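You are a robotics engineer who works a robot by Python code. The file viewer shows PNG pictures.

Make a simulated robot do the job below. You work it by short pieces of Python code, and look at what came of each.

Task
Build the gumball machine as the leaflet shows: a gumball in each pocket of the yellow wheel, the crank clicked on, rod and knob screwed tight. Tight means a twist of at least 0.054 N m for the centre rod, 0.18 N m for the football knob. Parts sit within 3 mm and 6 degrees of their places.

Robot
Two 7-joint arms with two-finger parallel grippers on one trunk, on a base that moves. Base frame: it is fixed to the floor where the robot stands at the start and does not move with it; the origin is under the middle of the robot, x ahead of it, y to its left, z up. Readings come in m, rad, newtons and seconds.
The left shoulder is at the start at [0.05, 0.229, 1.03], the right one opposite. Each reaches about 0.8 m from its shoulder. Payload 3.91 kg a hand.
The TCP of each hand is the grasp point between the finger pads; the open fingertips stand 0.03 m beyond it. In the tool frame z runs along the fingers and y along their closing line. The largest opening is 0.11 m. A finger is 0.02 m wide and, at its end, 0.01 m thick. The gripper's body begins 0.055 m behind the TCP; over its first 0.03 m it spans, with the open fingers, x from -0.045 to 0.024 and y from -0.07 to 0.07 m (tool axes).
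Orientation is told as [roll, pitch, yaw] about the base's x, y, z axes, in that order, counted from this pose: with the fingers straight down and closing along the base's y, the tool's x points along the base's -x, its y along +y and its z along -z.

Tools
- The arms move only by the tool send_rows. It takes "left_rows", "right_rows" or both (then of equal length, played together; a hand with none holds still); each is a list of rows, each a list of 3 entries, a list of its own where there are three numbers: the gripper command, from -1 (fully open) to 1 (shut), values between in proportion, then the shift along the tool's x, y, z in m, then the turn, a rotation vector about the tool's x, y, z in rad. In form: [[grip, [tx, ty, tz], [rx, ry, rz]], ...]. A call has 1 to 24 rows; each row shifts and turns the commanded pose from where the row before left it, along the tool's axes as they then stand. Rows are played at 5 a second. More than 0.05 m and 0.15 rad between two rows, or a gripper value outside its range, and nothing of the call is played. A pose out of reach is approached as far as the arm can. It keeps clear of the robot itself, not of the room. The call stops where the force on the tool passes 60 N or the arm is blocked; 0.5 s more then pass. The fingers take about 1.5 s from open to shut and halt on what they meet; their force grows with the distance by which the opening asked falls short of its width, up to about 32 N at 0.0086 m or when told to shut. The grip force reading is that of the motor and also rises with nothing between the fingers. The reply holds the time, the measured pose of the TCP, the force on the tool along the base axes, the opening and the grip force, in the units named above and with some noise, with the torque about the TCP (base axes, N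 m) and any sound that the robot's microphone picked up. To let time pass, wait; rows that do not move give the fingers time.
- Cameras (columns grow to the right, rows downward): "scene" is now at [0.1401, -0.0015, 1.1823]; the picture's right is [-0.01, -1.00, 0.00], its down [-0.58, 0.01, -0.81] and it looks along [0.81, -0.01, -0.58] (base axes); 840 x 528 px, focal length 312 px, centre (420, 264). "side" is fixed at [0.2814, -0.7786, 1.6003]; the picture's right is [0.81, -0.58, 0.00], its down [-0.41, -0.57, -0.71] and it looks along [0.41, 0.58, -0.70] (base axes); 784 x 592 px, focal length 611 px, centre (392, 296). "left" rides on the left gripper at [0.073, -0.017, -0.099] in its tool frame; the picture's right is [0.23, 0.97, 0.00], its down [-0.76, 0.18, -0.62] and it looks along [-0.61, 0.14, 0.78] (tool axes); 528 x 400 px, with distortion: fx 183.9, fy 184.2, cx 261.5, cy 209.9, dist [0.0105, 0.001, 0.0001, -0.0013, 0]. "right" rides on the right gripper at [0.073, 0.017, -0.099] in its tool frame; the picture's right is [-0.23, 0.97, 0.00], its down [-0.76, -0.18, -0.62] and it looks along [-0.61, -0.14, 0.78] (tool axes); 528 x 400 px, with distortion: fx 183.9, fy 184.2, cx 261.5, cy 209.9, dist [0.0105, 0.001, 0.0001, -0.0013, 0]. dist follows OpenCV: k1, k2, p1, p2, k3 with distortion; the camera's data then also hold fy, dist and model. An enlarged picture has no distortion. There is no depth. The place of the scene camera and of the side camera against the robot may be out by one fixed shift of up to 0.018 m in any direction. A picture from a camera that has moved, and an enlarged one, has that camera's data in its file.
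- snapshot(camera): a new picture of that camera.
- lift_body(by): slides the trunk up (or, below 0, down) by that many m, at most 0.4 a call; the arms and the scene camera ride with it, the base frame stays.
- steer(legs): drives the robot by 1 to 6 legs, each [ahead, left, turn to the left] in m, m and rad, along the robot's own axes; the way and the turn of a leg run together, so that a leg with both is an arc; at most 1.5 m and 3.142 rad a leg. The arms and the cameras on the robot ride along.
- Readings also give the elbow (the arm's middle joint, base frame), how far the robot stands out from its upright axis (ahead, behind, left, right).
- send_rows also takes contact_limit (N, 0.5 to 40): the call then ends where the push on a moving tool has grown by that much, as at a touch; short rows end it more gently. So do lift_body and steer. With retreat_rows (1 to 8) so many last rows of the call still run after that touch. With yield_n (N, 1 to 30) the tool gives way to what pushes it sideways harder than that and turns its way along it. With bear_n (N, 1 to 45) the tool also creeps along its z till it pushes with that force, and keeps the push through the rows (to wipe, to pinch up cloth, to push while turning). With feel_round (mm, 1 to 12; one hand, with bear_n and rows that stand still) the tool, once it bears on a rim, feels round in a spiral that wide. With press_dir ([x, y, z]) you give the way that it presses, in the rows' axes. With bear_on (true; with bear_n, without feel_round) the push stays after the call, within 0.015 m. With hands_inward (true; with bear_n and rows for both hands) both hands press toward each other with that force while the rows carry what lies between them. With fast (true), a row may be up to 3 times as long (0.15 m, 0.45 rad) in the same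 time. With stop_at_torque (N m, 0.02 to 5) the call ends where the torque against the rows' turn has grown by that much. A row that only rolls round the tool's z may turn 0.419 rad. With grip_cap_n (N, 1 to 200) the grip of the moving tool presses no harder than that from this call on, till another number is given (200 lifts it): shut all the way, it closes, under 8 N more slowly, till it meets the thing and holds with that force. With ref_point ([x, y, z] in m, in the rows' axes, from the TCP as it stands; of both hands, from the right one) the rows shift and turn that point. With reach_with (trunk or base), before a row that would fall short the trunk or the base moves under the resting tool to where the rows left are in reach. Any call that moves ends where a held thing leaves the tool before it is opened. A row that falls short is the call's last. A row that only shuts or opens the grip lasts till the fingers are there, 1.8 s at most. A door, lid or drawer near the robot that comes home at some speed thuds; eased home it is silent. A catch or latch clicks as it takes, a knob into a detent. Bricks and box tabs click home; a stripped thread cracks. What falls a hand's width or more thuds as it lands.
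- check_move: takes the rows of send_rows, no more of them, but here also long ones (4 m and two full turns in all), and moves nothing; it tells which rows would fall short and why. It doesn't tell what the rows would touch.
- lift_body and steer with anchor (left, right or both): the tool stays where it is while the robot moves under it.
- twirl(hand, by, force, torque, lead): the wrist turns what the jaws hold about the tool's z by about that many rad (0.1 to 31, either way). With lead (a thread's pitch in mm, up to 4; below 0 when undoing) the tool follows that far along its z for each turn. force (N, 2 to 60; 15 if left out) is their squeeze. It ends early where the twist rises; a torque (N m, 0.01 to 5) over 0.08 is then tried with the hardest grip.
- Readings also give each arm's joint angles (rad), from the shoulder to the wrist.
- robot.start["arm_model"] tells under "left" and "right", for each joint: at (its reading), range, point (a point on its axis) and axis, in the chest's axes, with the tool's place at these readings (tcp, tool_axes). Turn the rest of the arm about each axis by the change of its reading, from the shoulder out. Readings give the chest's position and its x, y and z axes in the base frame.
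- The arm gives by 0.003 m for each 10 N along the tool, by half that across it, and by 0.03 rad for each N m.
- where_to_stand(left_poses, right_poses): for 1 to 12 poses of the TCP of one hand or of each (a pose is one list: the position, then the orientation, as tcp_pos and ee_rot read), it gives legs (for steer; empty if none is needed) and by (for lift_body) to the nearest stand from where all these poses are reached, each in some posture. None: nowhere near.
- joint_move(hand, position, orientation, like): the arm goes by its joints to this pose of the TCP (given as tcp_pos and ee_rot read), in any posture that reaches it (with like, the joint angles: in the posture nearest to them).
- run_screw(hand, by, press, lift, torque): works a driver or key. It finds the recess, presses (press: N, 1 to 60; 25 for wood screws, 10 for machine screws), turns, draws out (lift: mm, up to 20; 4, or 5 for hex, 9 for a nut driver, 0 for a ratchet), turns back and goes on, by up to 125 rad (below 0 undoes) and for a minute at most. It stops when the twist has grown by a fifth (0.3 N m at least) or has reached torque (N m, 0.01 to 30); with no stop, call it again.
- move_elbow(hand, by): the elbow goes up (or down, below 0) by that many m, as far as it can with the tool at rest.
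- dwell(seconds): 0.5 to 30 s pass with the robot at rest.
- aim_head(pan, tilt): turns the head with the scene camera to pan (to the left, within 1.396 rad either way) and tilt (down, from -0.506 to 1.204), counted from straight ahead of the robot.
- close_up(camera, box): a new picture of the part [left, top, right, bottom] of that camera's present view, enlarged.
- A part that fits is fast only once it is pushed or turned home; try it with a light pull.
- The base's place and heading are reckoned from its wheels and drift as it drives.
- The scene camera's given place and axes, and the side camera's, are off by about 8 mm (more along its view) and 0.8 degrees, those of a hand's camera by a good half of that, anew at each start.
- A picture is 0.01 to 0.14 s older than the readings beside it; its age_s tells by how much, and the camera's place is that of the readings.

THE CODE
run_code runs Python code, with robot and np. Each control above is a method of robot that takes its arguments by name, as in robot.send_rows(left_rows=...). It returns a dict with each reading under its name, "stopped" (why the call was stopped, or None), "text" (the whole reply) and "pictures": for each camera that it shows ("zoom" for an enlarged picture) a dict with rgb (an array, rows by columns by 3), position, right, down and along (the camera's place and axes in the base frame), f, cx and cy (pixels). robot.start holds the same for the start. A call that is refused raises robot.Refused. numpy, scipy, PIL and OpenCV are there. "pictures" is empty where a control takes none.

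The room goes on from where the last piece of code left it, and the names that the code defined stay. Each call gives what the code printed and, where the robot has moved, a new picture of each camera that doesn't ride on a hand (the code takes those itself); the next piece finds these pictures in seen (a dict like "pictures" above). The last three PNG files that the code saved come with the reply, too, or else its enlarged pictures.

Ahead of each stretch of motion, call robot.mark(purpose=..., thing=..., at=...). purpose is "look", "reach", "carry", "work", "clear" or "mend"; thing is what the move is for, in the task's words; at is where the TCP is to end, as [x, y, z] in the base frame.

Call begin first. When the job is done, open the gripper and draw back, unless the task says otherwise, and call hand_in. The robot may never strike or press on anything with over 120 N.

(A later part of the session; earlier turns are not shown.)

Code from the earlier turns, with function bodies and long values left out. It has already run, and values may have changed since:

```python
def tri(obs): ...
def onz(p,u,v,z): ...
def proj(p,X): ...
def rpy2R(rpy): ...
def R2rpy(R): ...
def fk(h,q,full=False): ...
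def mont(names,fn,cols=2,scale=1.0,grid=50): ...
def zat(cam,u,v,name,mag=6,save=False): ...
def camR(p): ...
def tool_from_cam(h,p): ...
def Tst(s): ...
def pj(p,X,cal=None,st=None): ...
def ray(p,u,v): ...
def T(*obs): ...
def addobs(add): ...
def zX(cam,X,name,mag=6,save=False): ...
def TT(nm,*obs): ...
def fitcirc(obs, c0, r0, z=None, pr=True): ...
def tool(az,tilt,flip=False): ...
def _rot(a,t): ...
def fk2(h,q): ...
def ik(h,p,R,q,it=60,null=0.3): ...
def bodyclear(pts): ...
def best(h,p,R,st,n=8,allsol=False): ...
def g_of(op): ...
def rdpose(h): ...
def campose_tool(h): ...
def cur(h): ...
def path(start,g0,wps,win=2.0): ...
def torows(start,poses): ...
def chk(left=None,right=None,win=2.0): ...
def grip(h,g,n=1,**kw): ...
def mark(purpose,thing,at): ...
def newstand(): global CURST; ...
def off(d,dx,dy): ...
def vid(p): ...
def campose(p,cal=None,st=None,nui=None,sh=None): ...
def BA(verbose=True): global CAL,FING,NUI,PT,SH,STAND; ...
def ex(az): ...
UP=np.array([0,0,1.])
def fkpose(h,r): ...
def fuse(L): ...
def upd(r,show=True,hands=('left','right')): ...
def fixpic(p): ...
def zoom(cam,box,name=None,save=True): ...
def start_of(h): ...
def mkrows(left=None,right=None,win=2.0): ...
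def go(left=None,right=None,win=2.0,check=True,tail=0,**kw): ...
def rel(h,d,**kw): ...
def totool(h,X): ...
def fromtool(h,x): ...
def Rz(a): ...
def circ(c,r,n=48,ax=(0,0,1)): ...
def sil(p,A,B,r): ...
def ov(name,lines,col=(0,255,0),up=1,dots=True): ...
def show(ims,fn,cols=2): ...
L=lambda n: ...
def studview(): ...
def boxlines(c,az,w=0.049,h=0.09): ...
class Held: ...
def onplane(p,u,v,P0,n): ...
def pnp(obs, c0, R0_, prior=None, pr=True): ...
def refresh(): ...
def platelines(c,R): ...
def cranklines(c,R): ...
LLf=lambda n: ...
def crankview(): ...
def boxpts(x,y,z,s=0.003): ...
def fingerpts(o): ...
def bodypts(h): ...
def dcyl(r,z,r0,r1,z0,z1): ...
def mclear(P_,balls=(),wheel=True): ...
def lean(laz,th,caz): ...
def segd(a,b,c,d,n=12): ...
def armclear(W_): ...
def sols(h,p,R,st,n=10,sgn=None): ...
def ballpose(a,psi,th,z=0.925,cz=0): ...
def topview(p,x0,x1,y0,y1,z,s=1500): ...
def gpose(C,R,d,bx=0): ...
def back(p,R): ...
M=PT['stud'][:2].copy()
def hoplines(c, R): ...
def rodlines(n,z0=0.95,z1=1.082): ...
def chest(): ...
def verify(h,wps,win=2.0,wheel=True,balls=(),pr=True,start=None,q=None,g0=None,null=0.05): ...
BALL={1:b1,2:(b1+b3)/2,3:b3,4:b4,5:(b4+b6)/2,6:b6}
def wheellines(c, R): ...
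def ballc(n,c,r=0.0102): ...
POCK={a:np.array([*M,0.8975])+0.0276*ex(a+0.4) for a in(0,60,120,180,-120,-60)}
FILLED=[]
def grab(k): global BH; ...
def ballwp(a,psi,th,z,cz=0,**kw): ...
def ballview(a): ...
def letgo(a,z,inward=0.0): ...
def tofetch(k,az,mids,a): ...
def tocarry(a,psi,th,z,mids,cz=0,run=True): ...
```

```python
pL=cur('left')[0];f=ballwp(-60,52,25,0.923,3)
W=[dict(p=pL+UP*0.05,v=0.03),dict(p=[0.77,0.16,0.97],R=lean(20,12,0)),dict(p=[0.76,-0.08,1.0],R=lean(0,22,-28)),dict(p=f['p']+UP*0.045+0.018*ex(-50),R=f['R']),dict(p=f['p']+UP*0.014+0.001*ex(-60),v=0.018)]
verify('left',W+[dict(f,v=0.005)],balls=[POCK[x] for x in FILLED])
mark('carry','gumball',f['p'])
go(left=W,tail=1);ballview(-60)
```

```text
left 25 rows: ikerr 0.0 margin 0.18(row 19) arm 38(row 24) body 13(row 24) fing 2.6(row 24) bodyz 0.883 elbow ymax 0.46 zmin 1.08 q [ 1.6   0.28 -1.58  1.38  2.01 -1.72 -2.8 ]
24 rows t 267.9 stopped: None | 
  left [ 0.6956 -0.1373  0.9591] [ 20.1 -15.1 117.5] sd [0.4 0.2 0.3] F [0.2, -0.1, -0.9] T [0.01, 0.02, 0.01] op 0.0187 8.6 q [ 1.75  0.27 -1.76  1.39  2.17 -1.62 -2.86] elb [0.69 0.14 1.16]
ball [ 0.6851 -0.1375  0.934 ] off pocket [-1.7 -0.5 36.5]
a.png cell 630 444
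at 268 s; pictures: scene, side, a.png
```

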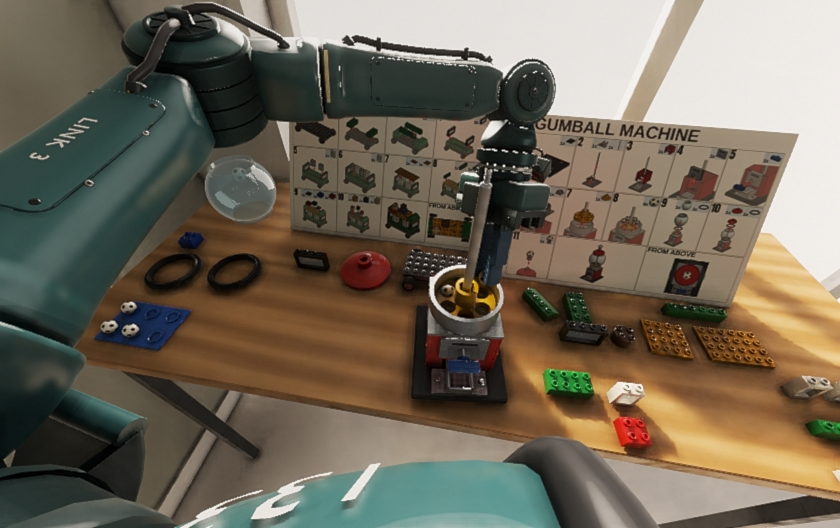

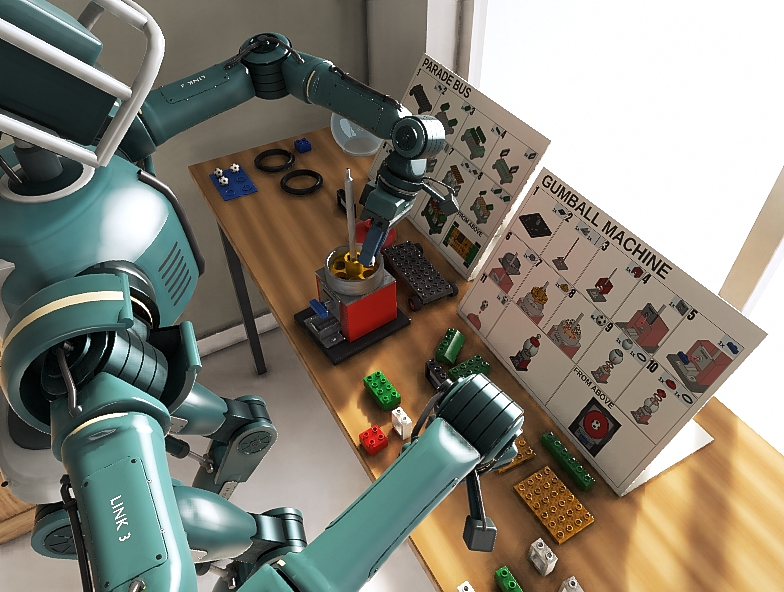

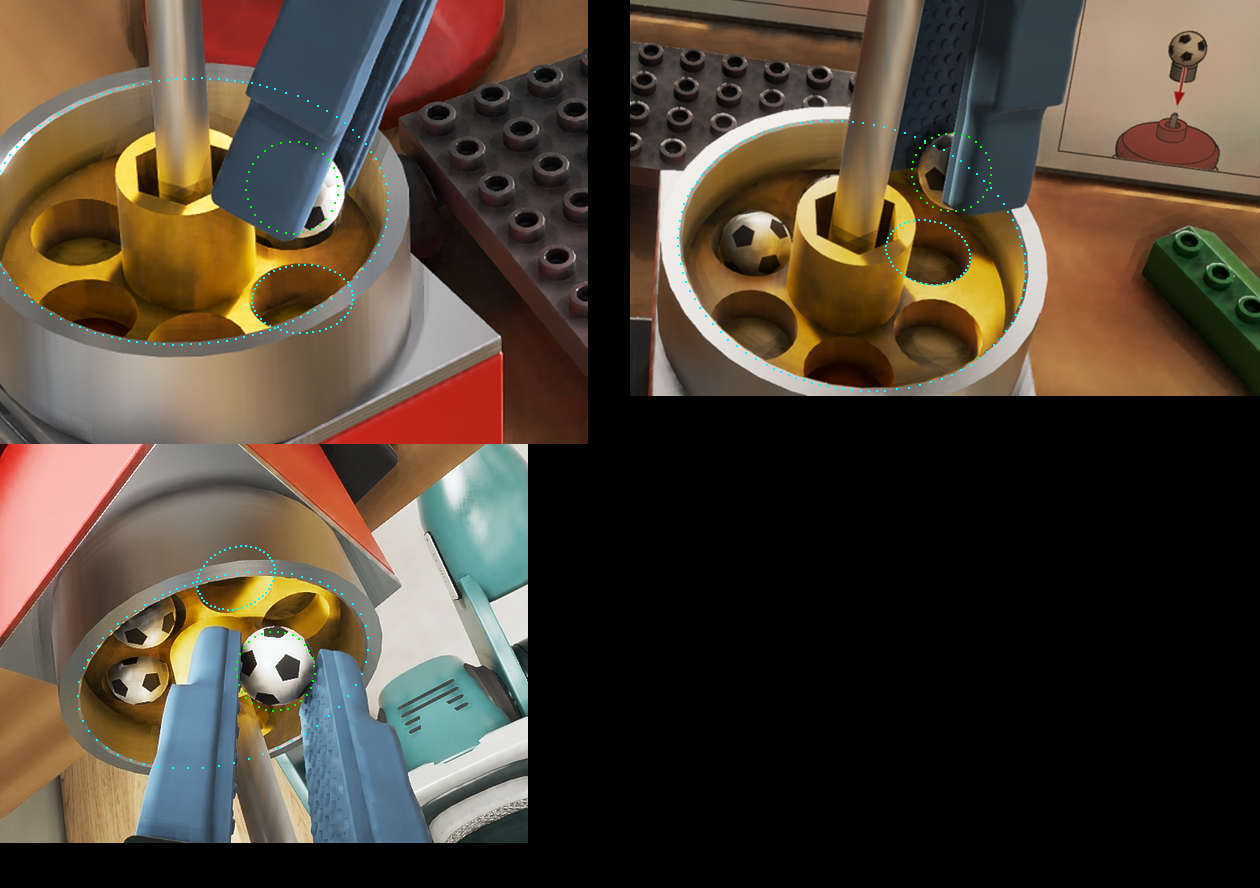

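```python
letgo(-60,0.9225)
tofetch(4,-125,[dict(p=[0.73,-0.15,1.0],R=lean(-8,24,-50)),dict(p=[0.77,-0.06,1.0],R=lean(5,20,-20)),dict(p=[0.77,0.16,0.97],R=lean(30,10,20))],-60)
grab(4)
tocarry(120,0,25,0.920,[dict(p=[0.70,0.18,0.96],R=lean(90,12,90))])
```

```text
4 rows t 269.1 stopped: None | 
  left [ 0.6988 -0.1372  0.9488] [ 20.2 -15.2 117.5] sd [0.4 0.4 0.4] F [-0.5, 0.3, 0.1] T [-0.01, 0.0, 0.03] op 0.0187 9.3 q [ 1.73  0.27 -1.77  1.38  2.15 -1.62 -2.87] elb [0.69 0.14 1.15]
at release [ 1.5 -0.4 26.2]
t 269.8 stopped: None | left_mean force: [0.16, -0.05, -0.25] | right_mean force: [0.01, -0.03, -0.08]
  left [ 0.6987 -0.1372  0.9484] [ 20.2 -15.2 117.5] sd [0.3 0.4 0.4] F [-0.2, 0.6, 0.1] T [-0.05, 0.01, 0.01] op 0.0248 0.1 q [ 1.73  0.27 -1.77  1.38  2.15 -1.62 -2.87] elb [0.69 0.14 1.15]
left 25 rows: ikerr 0.0 margin 0.14(row 0) arm 42(row 0) body 14(row 0) fing 3.7(row 0) bodyz 0.894 elbow ymax 0.46 zmin 1.09 q [ 1.7   1.8  -1.92  1.61  1.53 -1.35 -2.11]
25 rows t 275.5 stopped: None | 
  left [0.7007 0.4565 0.8396] [  -0.    -0.1 -125.1] sd [0.8 0.2 0.7] F [0.9, -1.0, -0.6] T [-0.01, -0.04, -0.03] op 0.0278 0.0 q [ 2.03  1.84 -2.14  1.62  1.44 -1.45 -2.12] elb [0.4  0.46 1.07]
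4 rows t 276.6 stopped: None | 
  left [0.7022 0.4572 0.8189] [   0.    -0.  -125.1] sd [0.6 0.3 0.8] F [-0.7, -0.2, 0.0] T [0.02, -0.04, 0.02] op 0.0278 0.2 q [ 2.01  1.82 -2.2   1.59  1.46 -1.37 -2.12] elb [0.41 0.46 1.07]
t 277.8 stopped: None | left_mean force: [0.05, -0.23, 0.23] | right_mean force: [0.08, 0.1, -0.07]
  left [0.7023 0.4571 0.819 ] [   0.    -0.  -125.2] sd [0.6 0.3 0.8] F [-0.8, -0.2, -0.3] T [0.02, 0.01, 0.01] op 0.0188 9.3 q [ 2.01  1.82 -2.2   1.59  1.46 -1.37 -2.12] elb [0.41 0.46 1.07]
ball in hand [ 0.0031 -0.0009  0.0253]
left 22 rows: ikerr 0.0 margin 0.16(row 14) arm 63(row 21) body 18(row 21) fing 2.1(row 21) bodyz 0.881 elbow ymax 0.46 zmin 1.07 q [ 1.81  0.75 -1.78  2.3   1.35 -1.11  0.83]
20 rows t 282.0 stopped: None | 
  left [ 0.6547 -0.0816  0.9585] [  0.1 -25.1 -60.1] sd [0.4 0.8 0.3] F [0.3, 0.8, 0.7] T [0.05, 0.03, 0.04] op 0.0188 9.2 q [ 2.03  0.71 -1.96  2.31  1.44 -0.97  0.85] elb [0.64 0.28 1.21]
ball [ 0.6587 -0.0885  0.9342] off pocket [-0.2  0.9 36.7]
a.png cell 630 444
at 282 s; pictures: scene, side, a.png
```

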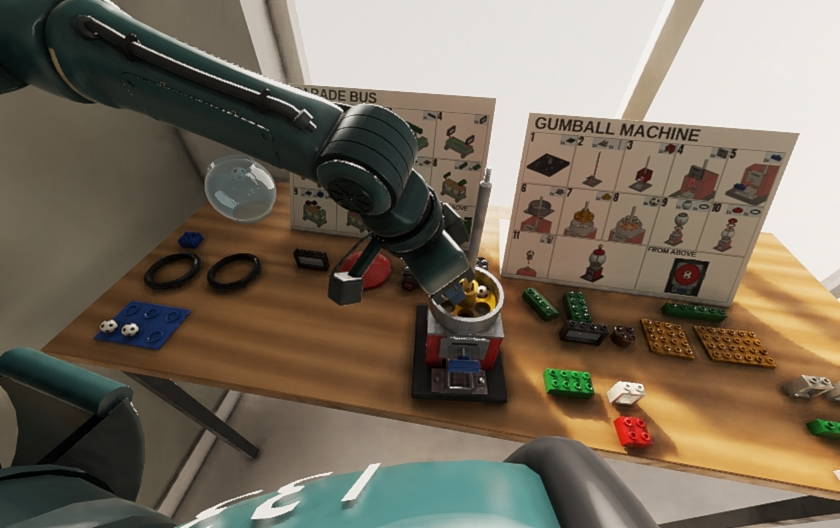

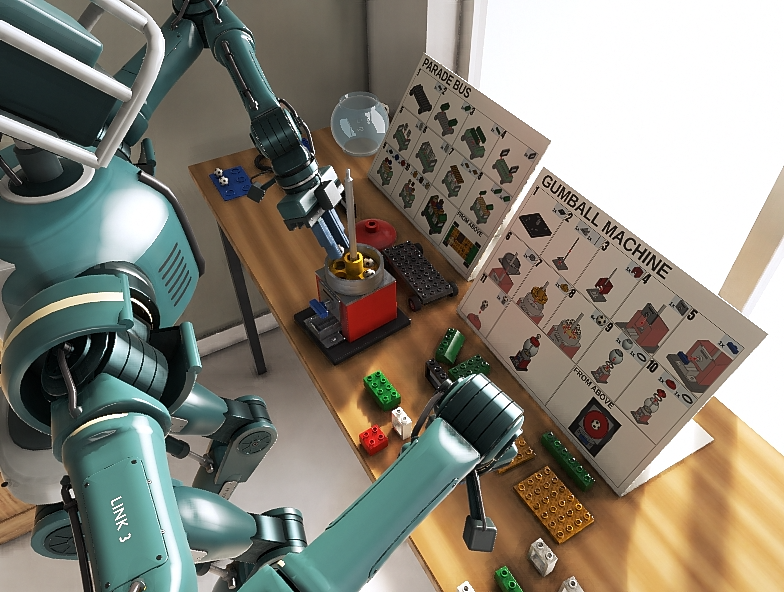

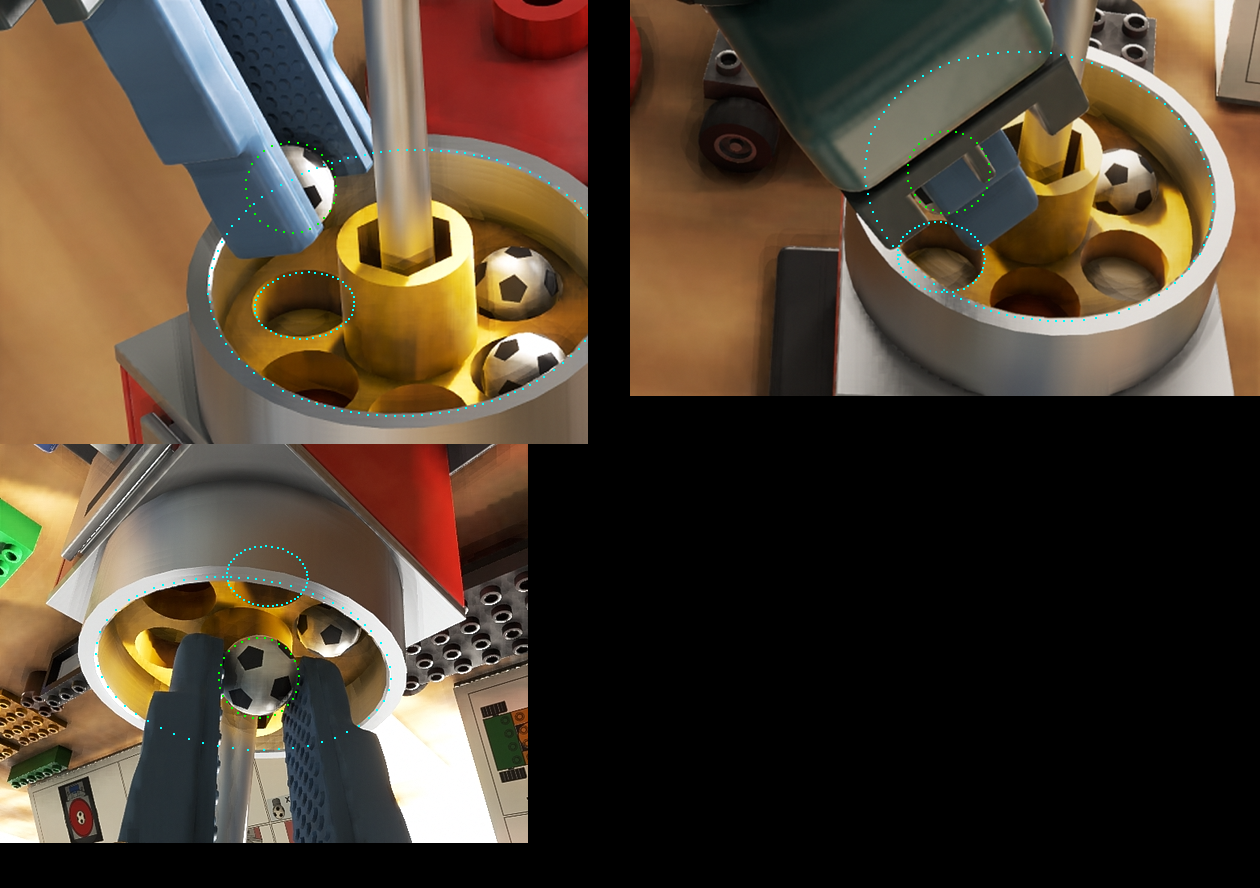

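```python
letgo(120,0.920)
tofetch(2,-10,[dict(p=[0.67,0.02,0.98],R=lean(120,15,130)),dict(p=[0.68,0.2,0.95],R=tool(-25,3))],120)
grab(2)
def W120(psi,th,cz,z):
    f=ballwp(-120,psi,th,z,cz);pL=cur('left')[0]
    return [dict(p=pL+UP*0.05,v=0.03),dict(p=[0.665,0.16,0.96],R=tool(5,4)),dict(p=[0.625,-0.03,0.99],R=lean(190,14,200)),dict(p=f['p']+UP*0.045+0.018*ex(-150),R=f['R']),dict(p=f['p']+UP*0.014,v=0.018)],f
for psi,th,cz,z in[(-50,25,0,0.924),(-35,25,0,0.924),(-45,25,-10,0.926),(-30,25,-10,0.924),(-45,25,-15,0.928),(-55,28,-8,0.926)]:
    W,f=W120(psi,th,cz,z);print(psi,th,cz,end=' ');verify('left',W+[dict(f,v=0.005)],balls=[POCK[x] for x in FILLED])
zX('side',[*M,0.905],'s22',9);zX('scene',[*M,0.905],'c36',7);show([ov('s22',[],up=0.7),ov('c36',[],up=0.7)],'a.png')
```

```text
4 rows t 283.3 stopped: None | 
  left [ 0.655  -0.0828  0.9451] [  0.1 -25.2 -60. ] sd [0.2 0.5 1. ] F [-0.3, -0.6, -1.0] T [0.01, -0.05, 0.01] op 0.0188 9.3 q [ 2.    0.7  -1.98  2.31  1.38 -0.96  0.88] elb [0.64 0.28 1.2 ]
at release [ 0.1 -0.4 23.4]
t 284.1 stopped: None | left_mean force: [-0.25, -0.06, 0.1] | right_mean force: [-0.04, -0.09, -0.11]
  left [ 0.6559 -0.0823  0.9451] [  0.1 -25.2 -60.1] sd [0.8 0.5 0.1] F [-0.1, 0.0, -0.8] T [-0.01, 0.01, 0.0] op 0.025 0.0 q [ 2.    0.7  -1.98  2.31  1.38 -0.96  0.87] elb [0.64 0.28 1.2 ]
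left 19 rows: ikerr 0.0 margin 0.18(row 6) arm 64(row 0) body 18(row 0) fing 3.5(row 0) bodyz 0.894 elbow ymax 0.46 zmin 1.07 q [ 1.85  1.95 -2.01  1.84  1.43 -1.43  0.01]
19 rows t 288.5 stopped: None | 
  left [0.6619 0.4254 0.8397] [  0.    0.1 -10. ] sd [0.8 0.6 0.1] F [-0.3, 0.5, -0.8] T [0.03, 0.02, 0.01] op 0.0272 0.1 q [ 2.07  1.99 -2.14  1.84  1.35 -1.53 -0.02] elb [0.36 0.45 1.04]
4 rows t 289.6 stopped: None | 
  left [0.6615 0.4246 0.8191] [  0.    0.1 -10. ] sd [0.5 0.5 0.2] F [-0.9, 0.0, 0.2] T [0.02, -0.01, -0.02] op 0.0272 0.0 q [ 2.09  1.99 -2.22  1.82  1.33 -1.47 -0.01] elb [0.36 0.45 1.04]
t 290.6 stopped: None | left_mean force: [-0.33, 0.14, 0.29] | right_mean force: [0.03, -0.08, -0.05]
  left [0.6615 0.4246 0.8193] [  0.    0.1 -10. ] sd [0.4 0.5 0.1] F [-0.7, -0.4, 0.3] T [-0.01, -0.02, 0.0] op 0.0189 8.0 q [ 2.09  1.99 -2.22  1.82  1.33 -1.47 -0.01] elb [0.36 0.45 1.04]
ball in hand [0.0028 0.     0.0255]
-50 25 0 left 26 rows: ikerr 48.3 margin 0.01(row 18) arm 26(row 25) body 4(row 16) fing 1.9(row 23) bodyz 0.882 elbow ymax 0.46 zmin 1.05 q [ 1.47  0.23 -1.45  2.03  1.15 -1.95  2.99]
-35 25 0 left 26 rows: ikerr 26.5 margin 0.01(row 19) arm 49(row 22) body 4(row 15) fing 2.2(row 23) bodyz 0.882 elbow ymax 0.46 zmin 1.05 q [ 2.34 -0.08 -2.2   1.94  1.88 -1.1   2.99]
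-45 25 -10 left 25 rows: ikerr 0.0 margin 0.03(row 24) arm 39(row 24) body 6(row 15) fing -0.4(row 23) bodyz 0.881 elbow ymax 0.46 zmin 1.05 q [ 1.97  0.16 -1.88  2.    1.51 -1.49  2.97]
-30 25 -10 left 25 rows: ikerr 0.0 margin 0.10(row 11) arm 32(row 24) body 6(row 15) fing -0.2(row 23) bodyz 0.881 elbow ymax 0.46 zmin 1.05 q [ 1.98  0.09 -1.9   1.9   1.62 -1.53  2.89]
-45 25 -15 left 24 rows: ikerr 0.0 margin 0.11(row 11) arm 39(row 23) body 10(row 21) fing -1.5(row 23) bodyz 0.882 elbow ymax 0.46 zmin 1.05 q [ 1.97  0.16 -1.87  2.    1.51 -1.49  2.88]
-55 28 -8 left 25 rows: ikerr 25.6 margin 0.01(row 18) arm 37(row 24) body 6(row 15) fing -0.1(row 22) bodyz 0.882 elbow ymax 0.46 zmin 1.05 q [ 1.62  0.24 -1.59  2.08  1.2  -1.81  2.99]
a.png cell 588 414
at 291 s; pictures: scene, side, a.png
```

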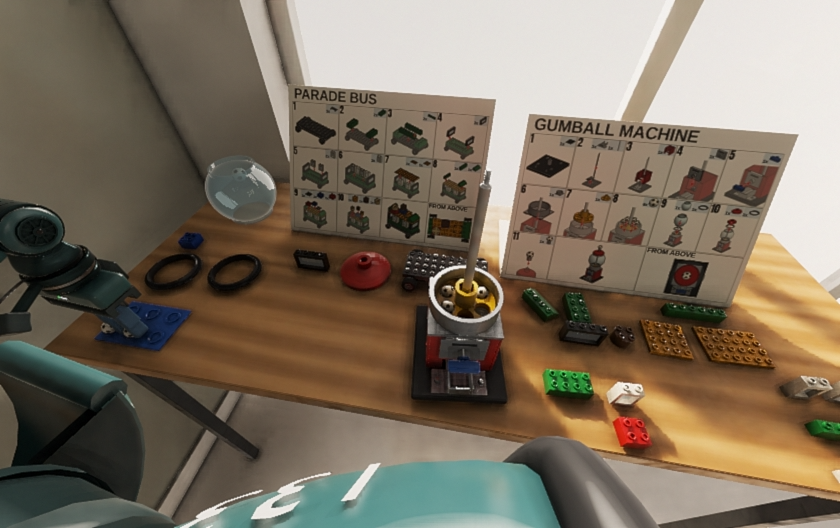

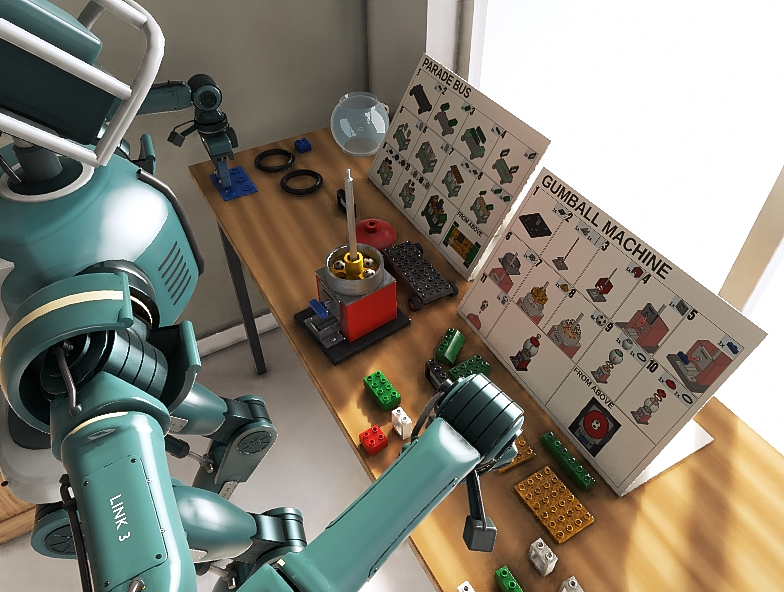

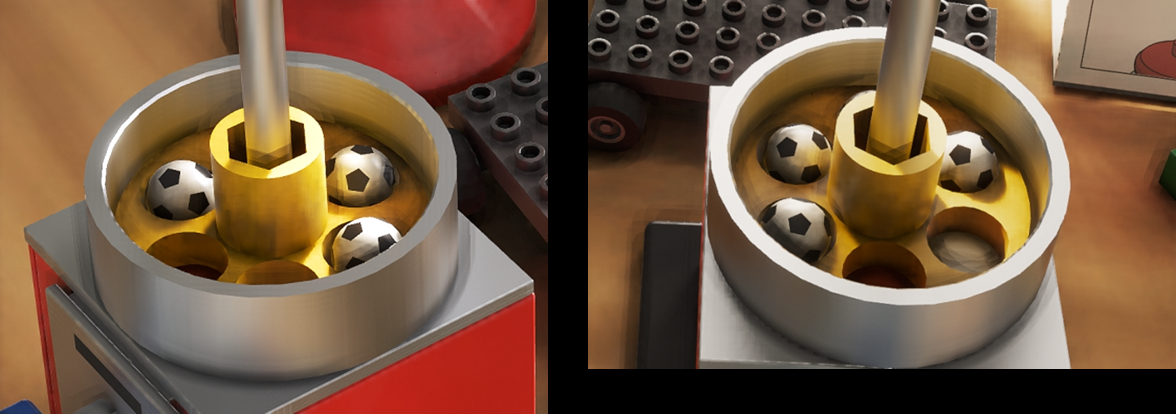

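```python
def W120(psi,th,cz,z,out=0.001):
    f=ballwp(-120,psi,th,z,cz);f['p']=f['p']+out*ex(-120);pL=cur('left')[0]
    return [dict(p=pL+UP*0.05,v=0.03),dict(p=[0.665,0.16,0.96],R=tool(0,4)),dict(p=[0.615,-0.04,0.99],R=lean(185,16,190)),dict(p=f['p']+UP*0.045+0.024*ex(-160),R=f['R']),dict(p=f['p']+UP*0.014,v=0.018)],f
for psi,th,cz,z in[(-30,25,-10,0.924),(-20,25,-10,0.924),(-20,30,-10,0.924),(-25,30,-14,0.925),(-25,35,-15,0.926),(-10,30,-5,0.923),(-30,35,-20,0.928)]:
    W,f=W120(psi,th,cz,z);print(psi,th,cz,end=' ');verify('left',W+[dict(f,v=0.005)],balls=[POCK[x] for x in FILLED])
    rows,n=mkrows(left=W);print('   ',n,robot.check_move(left_rows=rows['left'][:24])['text'][:150])
```

```text
-30 25 -10 left 26 rows: ikerr 0.0 margin 0.08(row 11) arm 32(row 25) body 15(row 23) fing 0.6(row 24) bodyz 0.882 elbow ymax 0.46 zmin 1.05 q [ 1.99  0.09 -1.91  1.9   1.62 -1.52  2.89]
    23 every row is in reach
-20 25 -10 left 26 rows: ikerr 0.0 margin 0.08(row 11) arm 28(row 25) body 18(row 23) fing 0.7(row 24) bodyz 0.882 elbow ymax 0.46 zmin 1.05 q [ 1.99  0.05 -1.92  1.83  1.7  -1.55  2.82]
    23 every row is in reach
-20 30 -10 left 26 rows: ikerr 0.0 margin 0.08(row 11) arm 35(row 25) body 26(row 17) fing 0.8(row 24) bodyz 0.882 elbow ymax 0.46 zmin 1.05 q [ 2.01 -0.01 -1.95  1.82  1.69 -1.58  2.86]
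    24 every row is in reach
-25 30 -14 left 26 rows: ikerr 0.0 margin 0.08(row 11) arm 38(row 25) body 26(row 17) fing -0.1(row 24) bodyz 0.882 elbow ymax 0.46 zmin 1.05 q [ 2.01  0.01 -1.94  1.86  1.64 -1.57  2.83]
    23 every row is in reach
-25 35 -15 left 26 rows: ikerr 0.0 margin 0.08(row 11) arm 44(row 25) body 31(row 15) fing -0.0(row 25) bodyz 0.882 elbow ymax 0.46 zmin 1.05 q [ 2.02 -0.05 -1.96  1.85  1.63 -1.61  2.86]
    23 every row is in reach
-10 30 -5 left 27 rows: ikerr 0.0 margin 0.08(row 11) arm 29(row 26) body 22(row 17) fing 2.1(row 25) bodyz 0.882 elbow ymax 0.46 zmin 1.05 q [ 2.01 -0.04 -1.97  1.74  1.77 -1.6   2.86]
    24 every row is in reach
-30 35 -20 left 26 rows: ikerr 0.0 margin 0.08(row 11) arm 48(row 25) body 32(row 15) fing 1.3(row 25) bodyz 0.881 elbow ymax 0.46 zmin 1.05 q [ 2.02 -0.03 -1.95  1.9   1.58 -1.6   2.81]
    23 every row is in reach
at 291 s; pictures: scene, side
```

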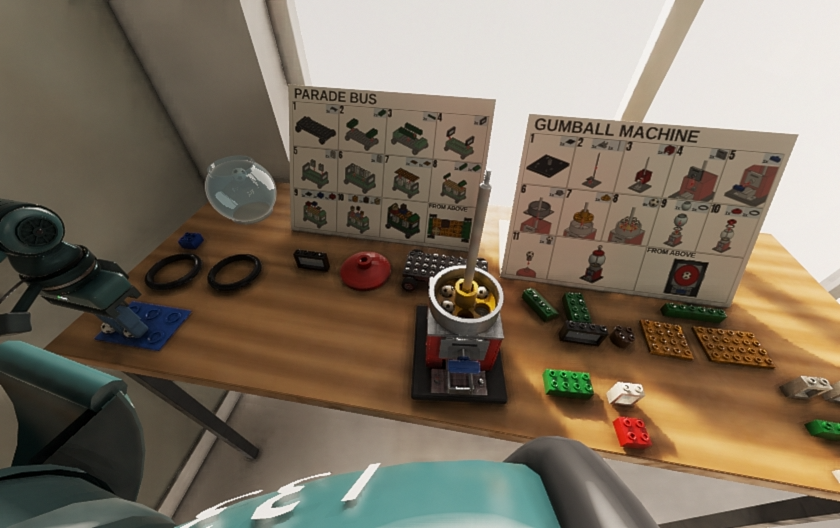

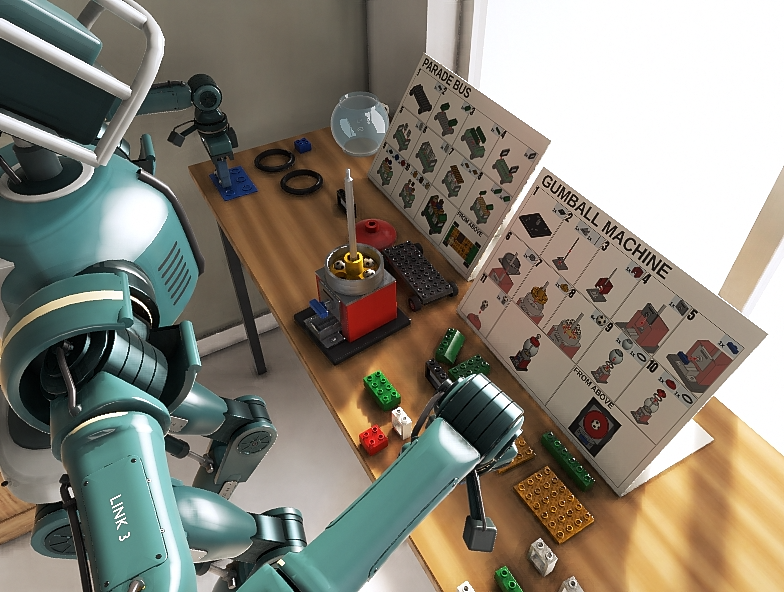

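```python
W,f=W120(-12,31,-5,0.923)
mark('carry','gumball',f['p'])
go(left=W,tail=0);ballview(-120)
```

```text
24 rows t 295.9 stopped: None | 
  left [ 0.6511 -0.1459  0.9616] [ -4.9 -30.3  57.4] sd [0.4 0.5 0.3] F [-0.4, -0.3, 0.1] T [-0.02, -0.02, -0.02] op 0.0189 7.5 q [ 2.11 -0.06 -2.01  1.76  1.84 -1.55  2.86] elb [0.63 0.05 1.26]
ball [ 0.6586 -0.1383  0.9383] off pocket [-0.7 -1.1 40.8]
a.png cell 630 444
at 296 s; pictures: scene, side, a.png
```

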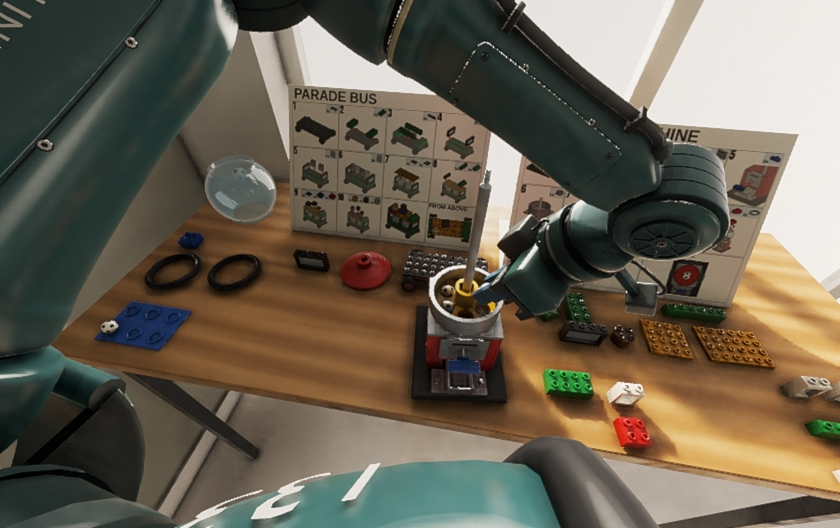

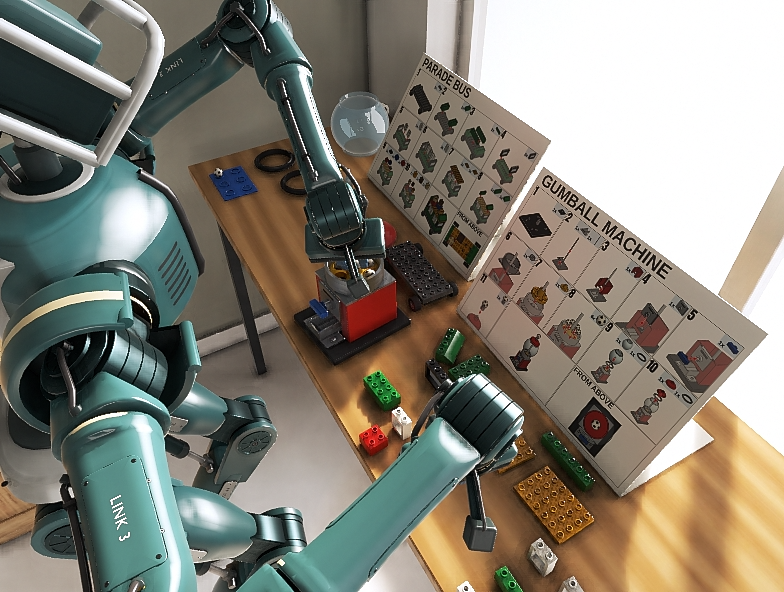

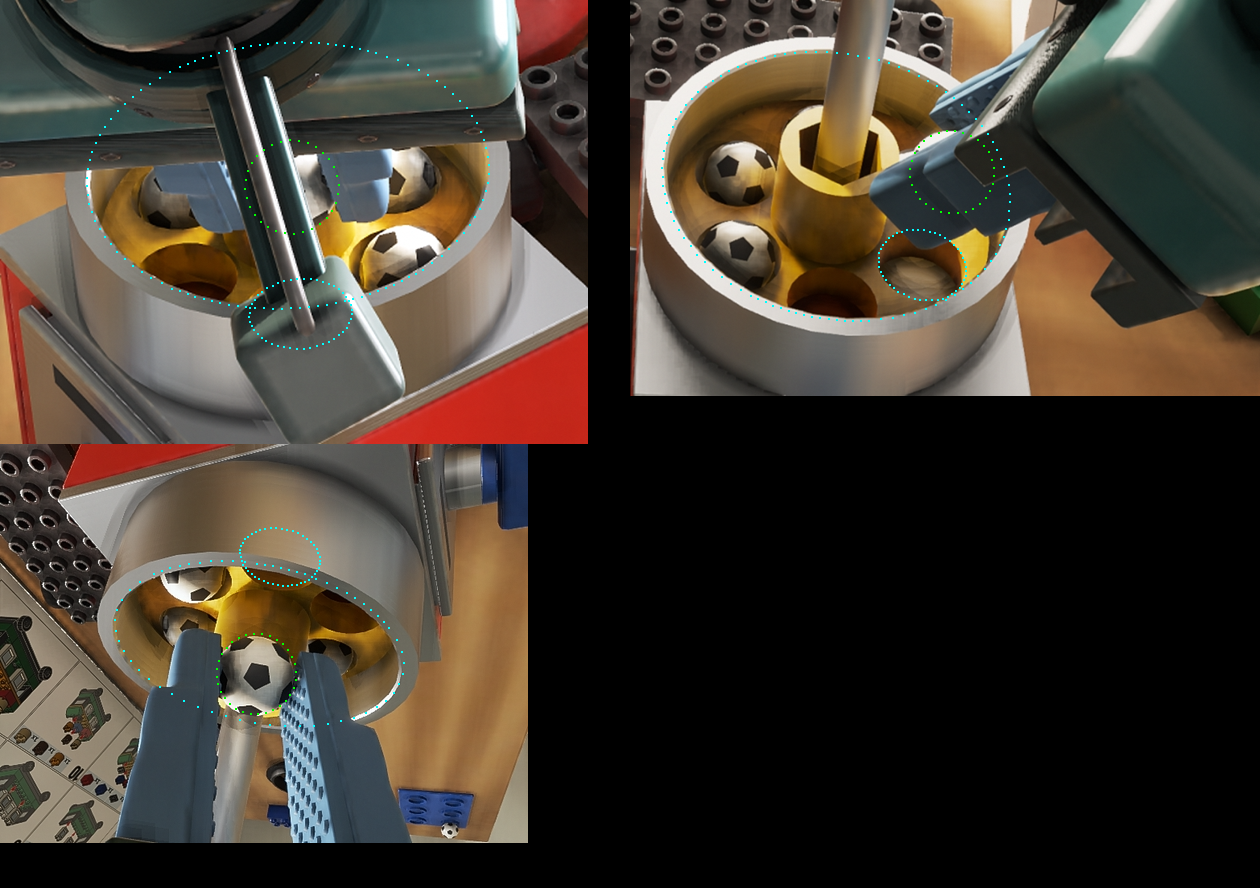

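```python
letgo(-120,0.9225,inward=-0.0008)
tofetch(1,-10,[dict(p=[0.622,-0.145,0.995],R=lean(-140,28,-135)),dict(p=[0.615,-0.04,0.99],R=lean(185,16,190)),dict(p=[0.67,0.16,0.96],R=tool(0,3))],-120)
grab(1)
tocarry(180,0,25,0.920,[dict(p=[0.67,0.17,0.96],R=tool(-5,4)),dict(p=[0.625,-0.02,0.985],R=lean(178,17,178))])
```

```text
5 rows t 297.2 stopped: None | 
  left [ 0.6516 -0.1455  0.9453] [ -4.9 -30.3  57.4] sd [0.4 0.3 0.3] F [0.0, 0.2, 1.1] T [0.02, -0.02, 0.01] op 0.0189 7.8 q [ 2.08 -0.08 -2.03  1.75  1.81 -1.53  2.88] elb [0.63 0.05 1.25]
at release [-0.2 -0.8 24.5]
t 298.0 stopped: None | left_mean force: [0.09, 0.12, -0.21] | right_mean force: [-0.03, 0.46, -0.01]
  left [ 0.652  -0.1463  0.9446] [ -4.5 -30.7  57.2] sd [0.2 0.6 0.7] F [0.4, -0.6, 0.0] T [0.03, 0.01, 0.0] op 0.0249 0.1 q [ 2.07 -0.08 -2.03  1.75  1.81 -1.54  2.87] elb [0.63 0.04 1.25]
left 26 rows: ikerr 0.0 margin 0.09(row 11) arm 40(row 0) body 27(row 5) fing 2.9(row 0) bodyz 0.894 elbow ymax 0.46 zmin 1.07 q [ 1.85  1.93 -2.    1.7   1.45 -1.42 -0.13]
26 rows t 304.1 stopped: None | 
  left [0.6653 0.4638 0.8392] [ -0.1  -0.3 -10. ] sd [0.1 0.5 0.7] F [-0.1, -1.1, 0.2] T [-0.03, -0.01, -0.01] op 0.0288 0.1 q [ 2.12  2.   -2.14  1.71  1.35 -1.54 -0.15] elb [0.36 0.46 1.04]
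4 rows t 305.3 stopped: None | 
  left [0.6662 0.4647 0.8196] [ -0.1  -0.3 -10. ] sd [0.7 0.1 0.3] F [0.5, -0.5, 0.2] T [0.0, 0.0, 0.01] op 0.0288 0.1 q [ 2.11  1.99 -2.2   1.68  1.35 -1.47 -0.15] elb [0.36 0.45 1.04]
t 306.5 stopped: None | left_mean force: [0.07, 0.06, 0.12] | right_mean force: [-0.04, -0.23, -0.13]
  left [0.6666 0.465  0.819 ] [ -0.2  -0.3 -10. ] sd [0.2 0.6 0.4] F [-0.4, 0.9, -0.2] T [0.03, -0.01, 0.04] op 0.0186 8.5 q [ 2.14  2.   -2.22  1.68  1.34 -1.48 -0.16] elb [0.36 0.45 1.04]
ball in hand [ 0.0031 -0.0006  0.0253]
left 23 rows: ikerr 0.0 margin 0.07(row 12) arm 56(row 22) body 18(row 22) fing 2.1(row 22) bodyz 0.882 elbow ymax 0.46 zmin 1.04 q [ 1.93  0.28 -1.85  2.18  1.38 -1.46  2.15]
21 rows t 310.8 stopped: None | 
  left [ 0.6379 -0.114   0.9568] [  0.1 -24.9   0.1] sd [0.6 0.3 0.4] F [0.3, -0.4, -0.3] T [-0.02, -0.01, 0.01] op 0.0186 8.8 q [ 2.09  0.25 -1.94  2.18  1.49 -1.33  2.15] elb [0.65 0.14 1.26]
ball [ 0.6457 -0.114   0.9325] off pocket [ 0.4 -0.6 35. ]
a.png cell 630 444
at 311 s; pictures: scene, side, a.png
```

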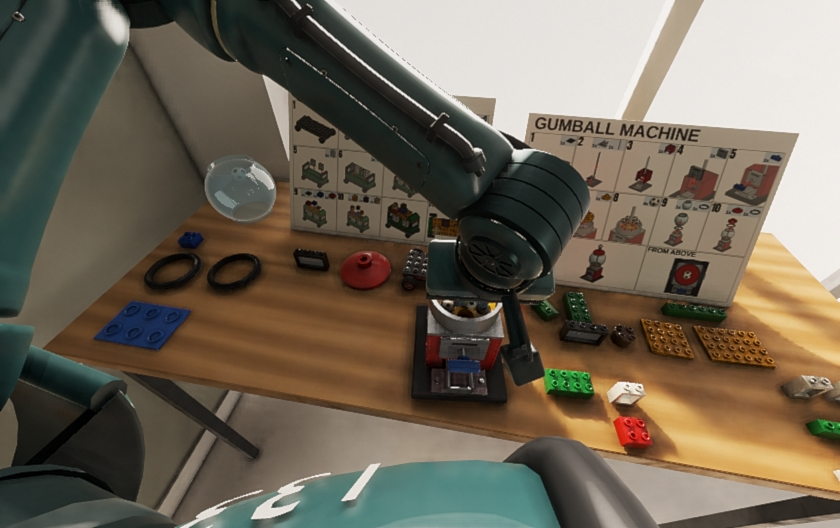

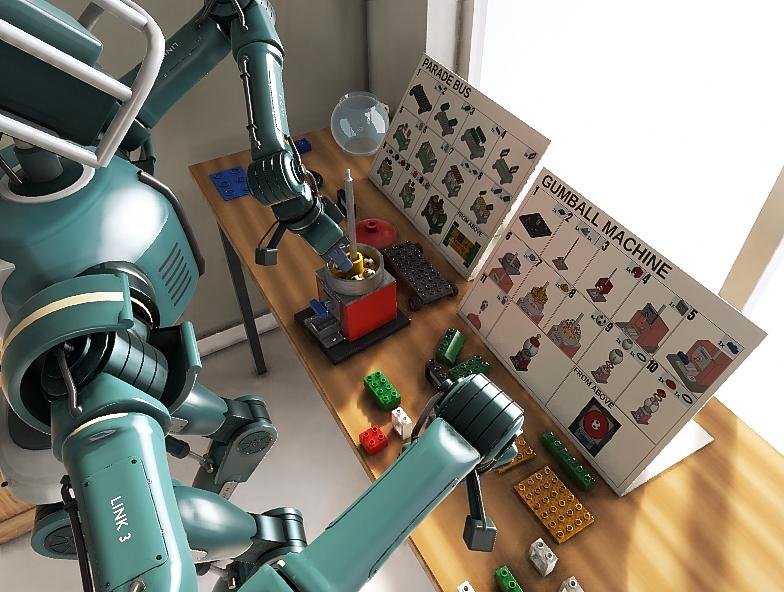

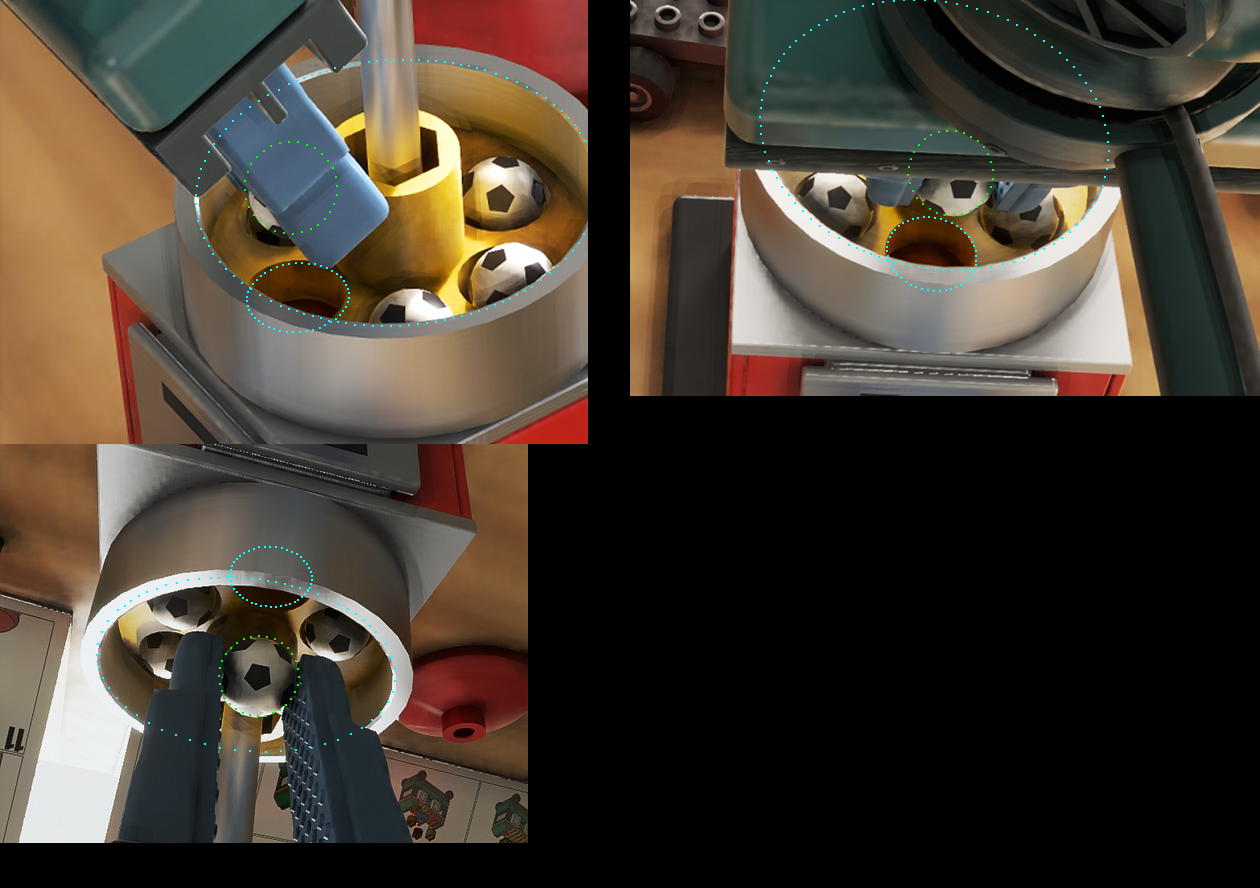

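```python
letgo(180,0.920)
print(cur('left'))
import inspect
```

```text
4 rows t 311.9 stopped: None | 
  left [ 0.6368 -0.1132  0.9453] [  0.1 -24.9  -0. ] sd [0.9 0.2 0.8] F [-0.6, 0.4, 0.4] T [0.0, 0.01, 0.01] op 0.0186 9.2 q [ 2.07  0.24 -1.96  2.18  1.46 -1.32  2.17] elb [0.65 0.14 1.25]
at release [-0.7  0.2 23.6]
t 312.7 stopped: None | left_mean force: [0.1, 0.11, -0.05] | right_mean force: [-0.32, -0.15, 0.36]
  left [ 0.6368 -0.1132  0.9453] [  0.1 -24.9  -0. ] sd [0.9 0.2 0.8] F [0.7, -0.4, -0.6] T [0.01, -0.04, 0.02] op 0.0246 0.0 q [ 2.07  0.24 -1.96  2.18  1.46 -1.32  2.17] elb [0.65 0.14 1.25]
(array([ 0.6368, -0.1132,  0.9453]), array([[-0.9071,  0.0001,  0.4209],
       [ 0.0006,  1.    ,  0.0012],
       [-0.4209,  0.0013, -0.9071]]))
at 313 s; pictures: scene, side
```

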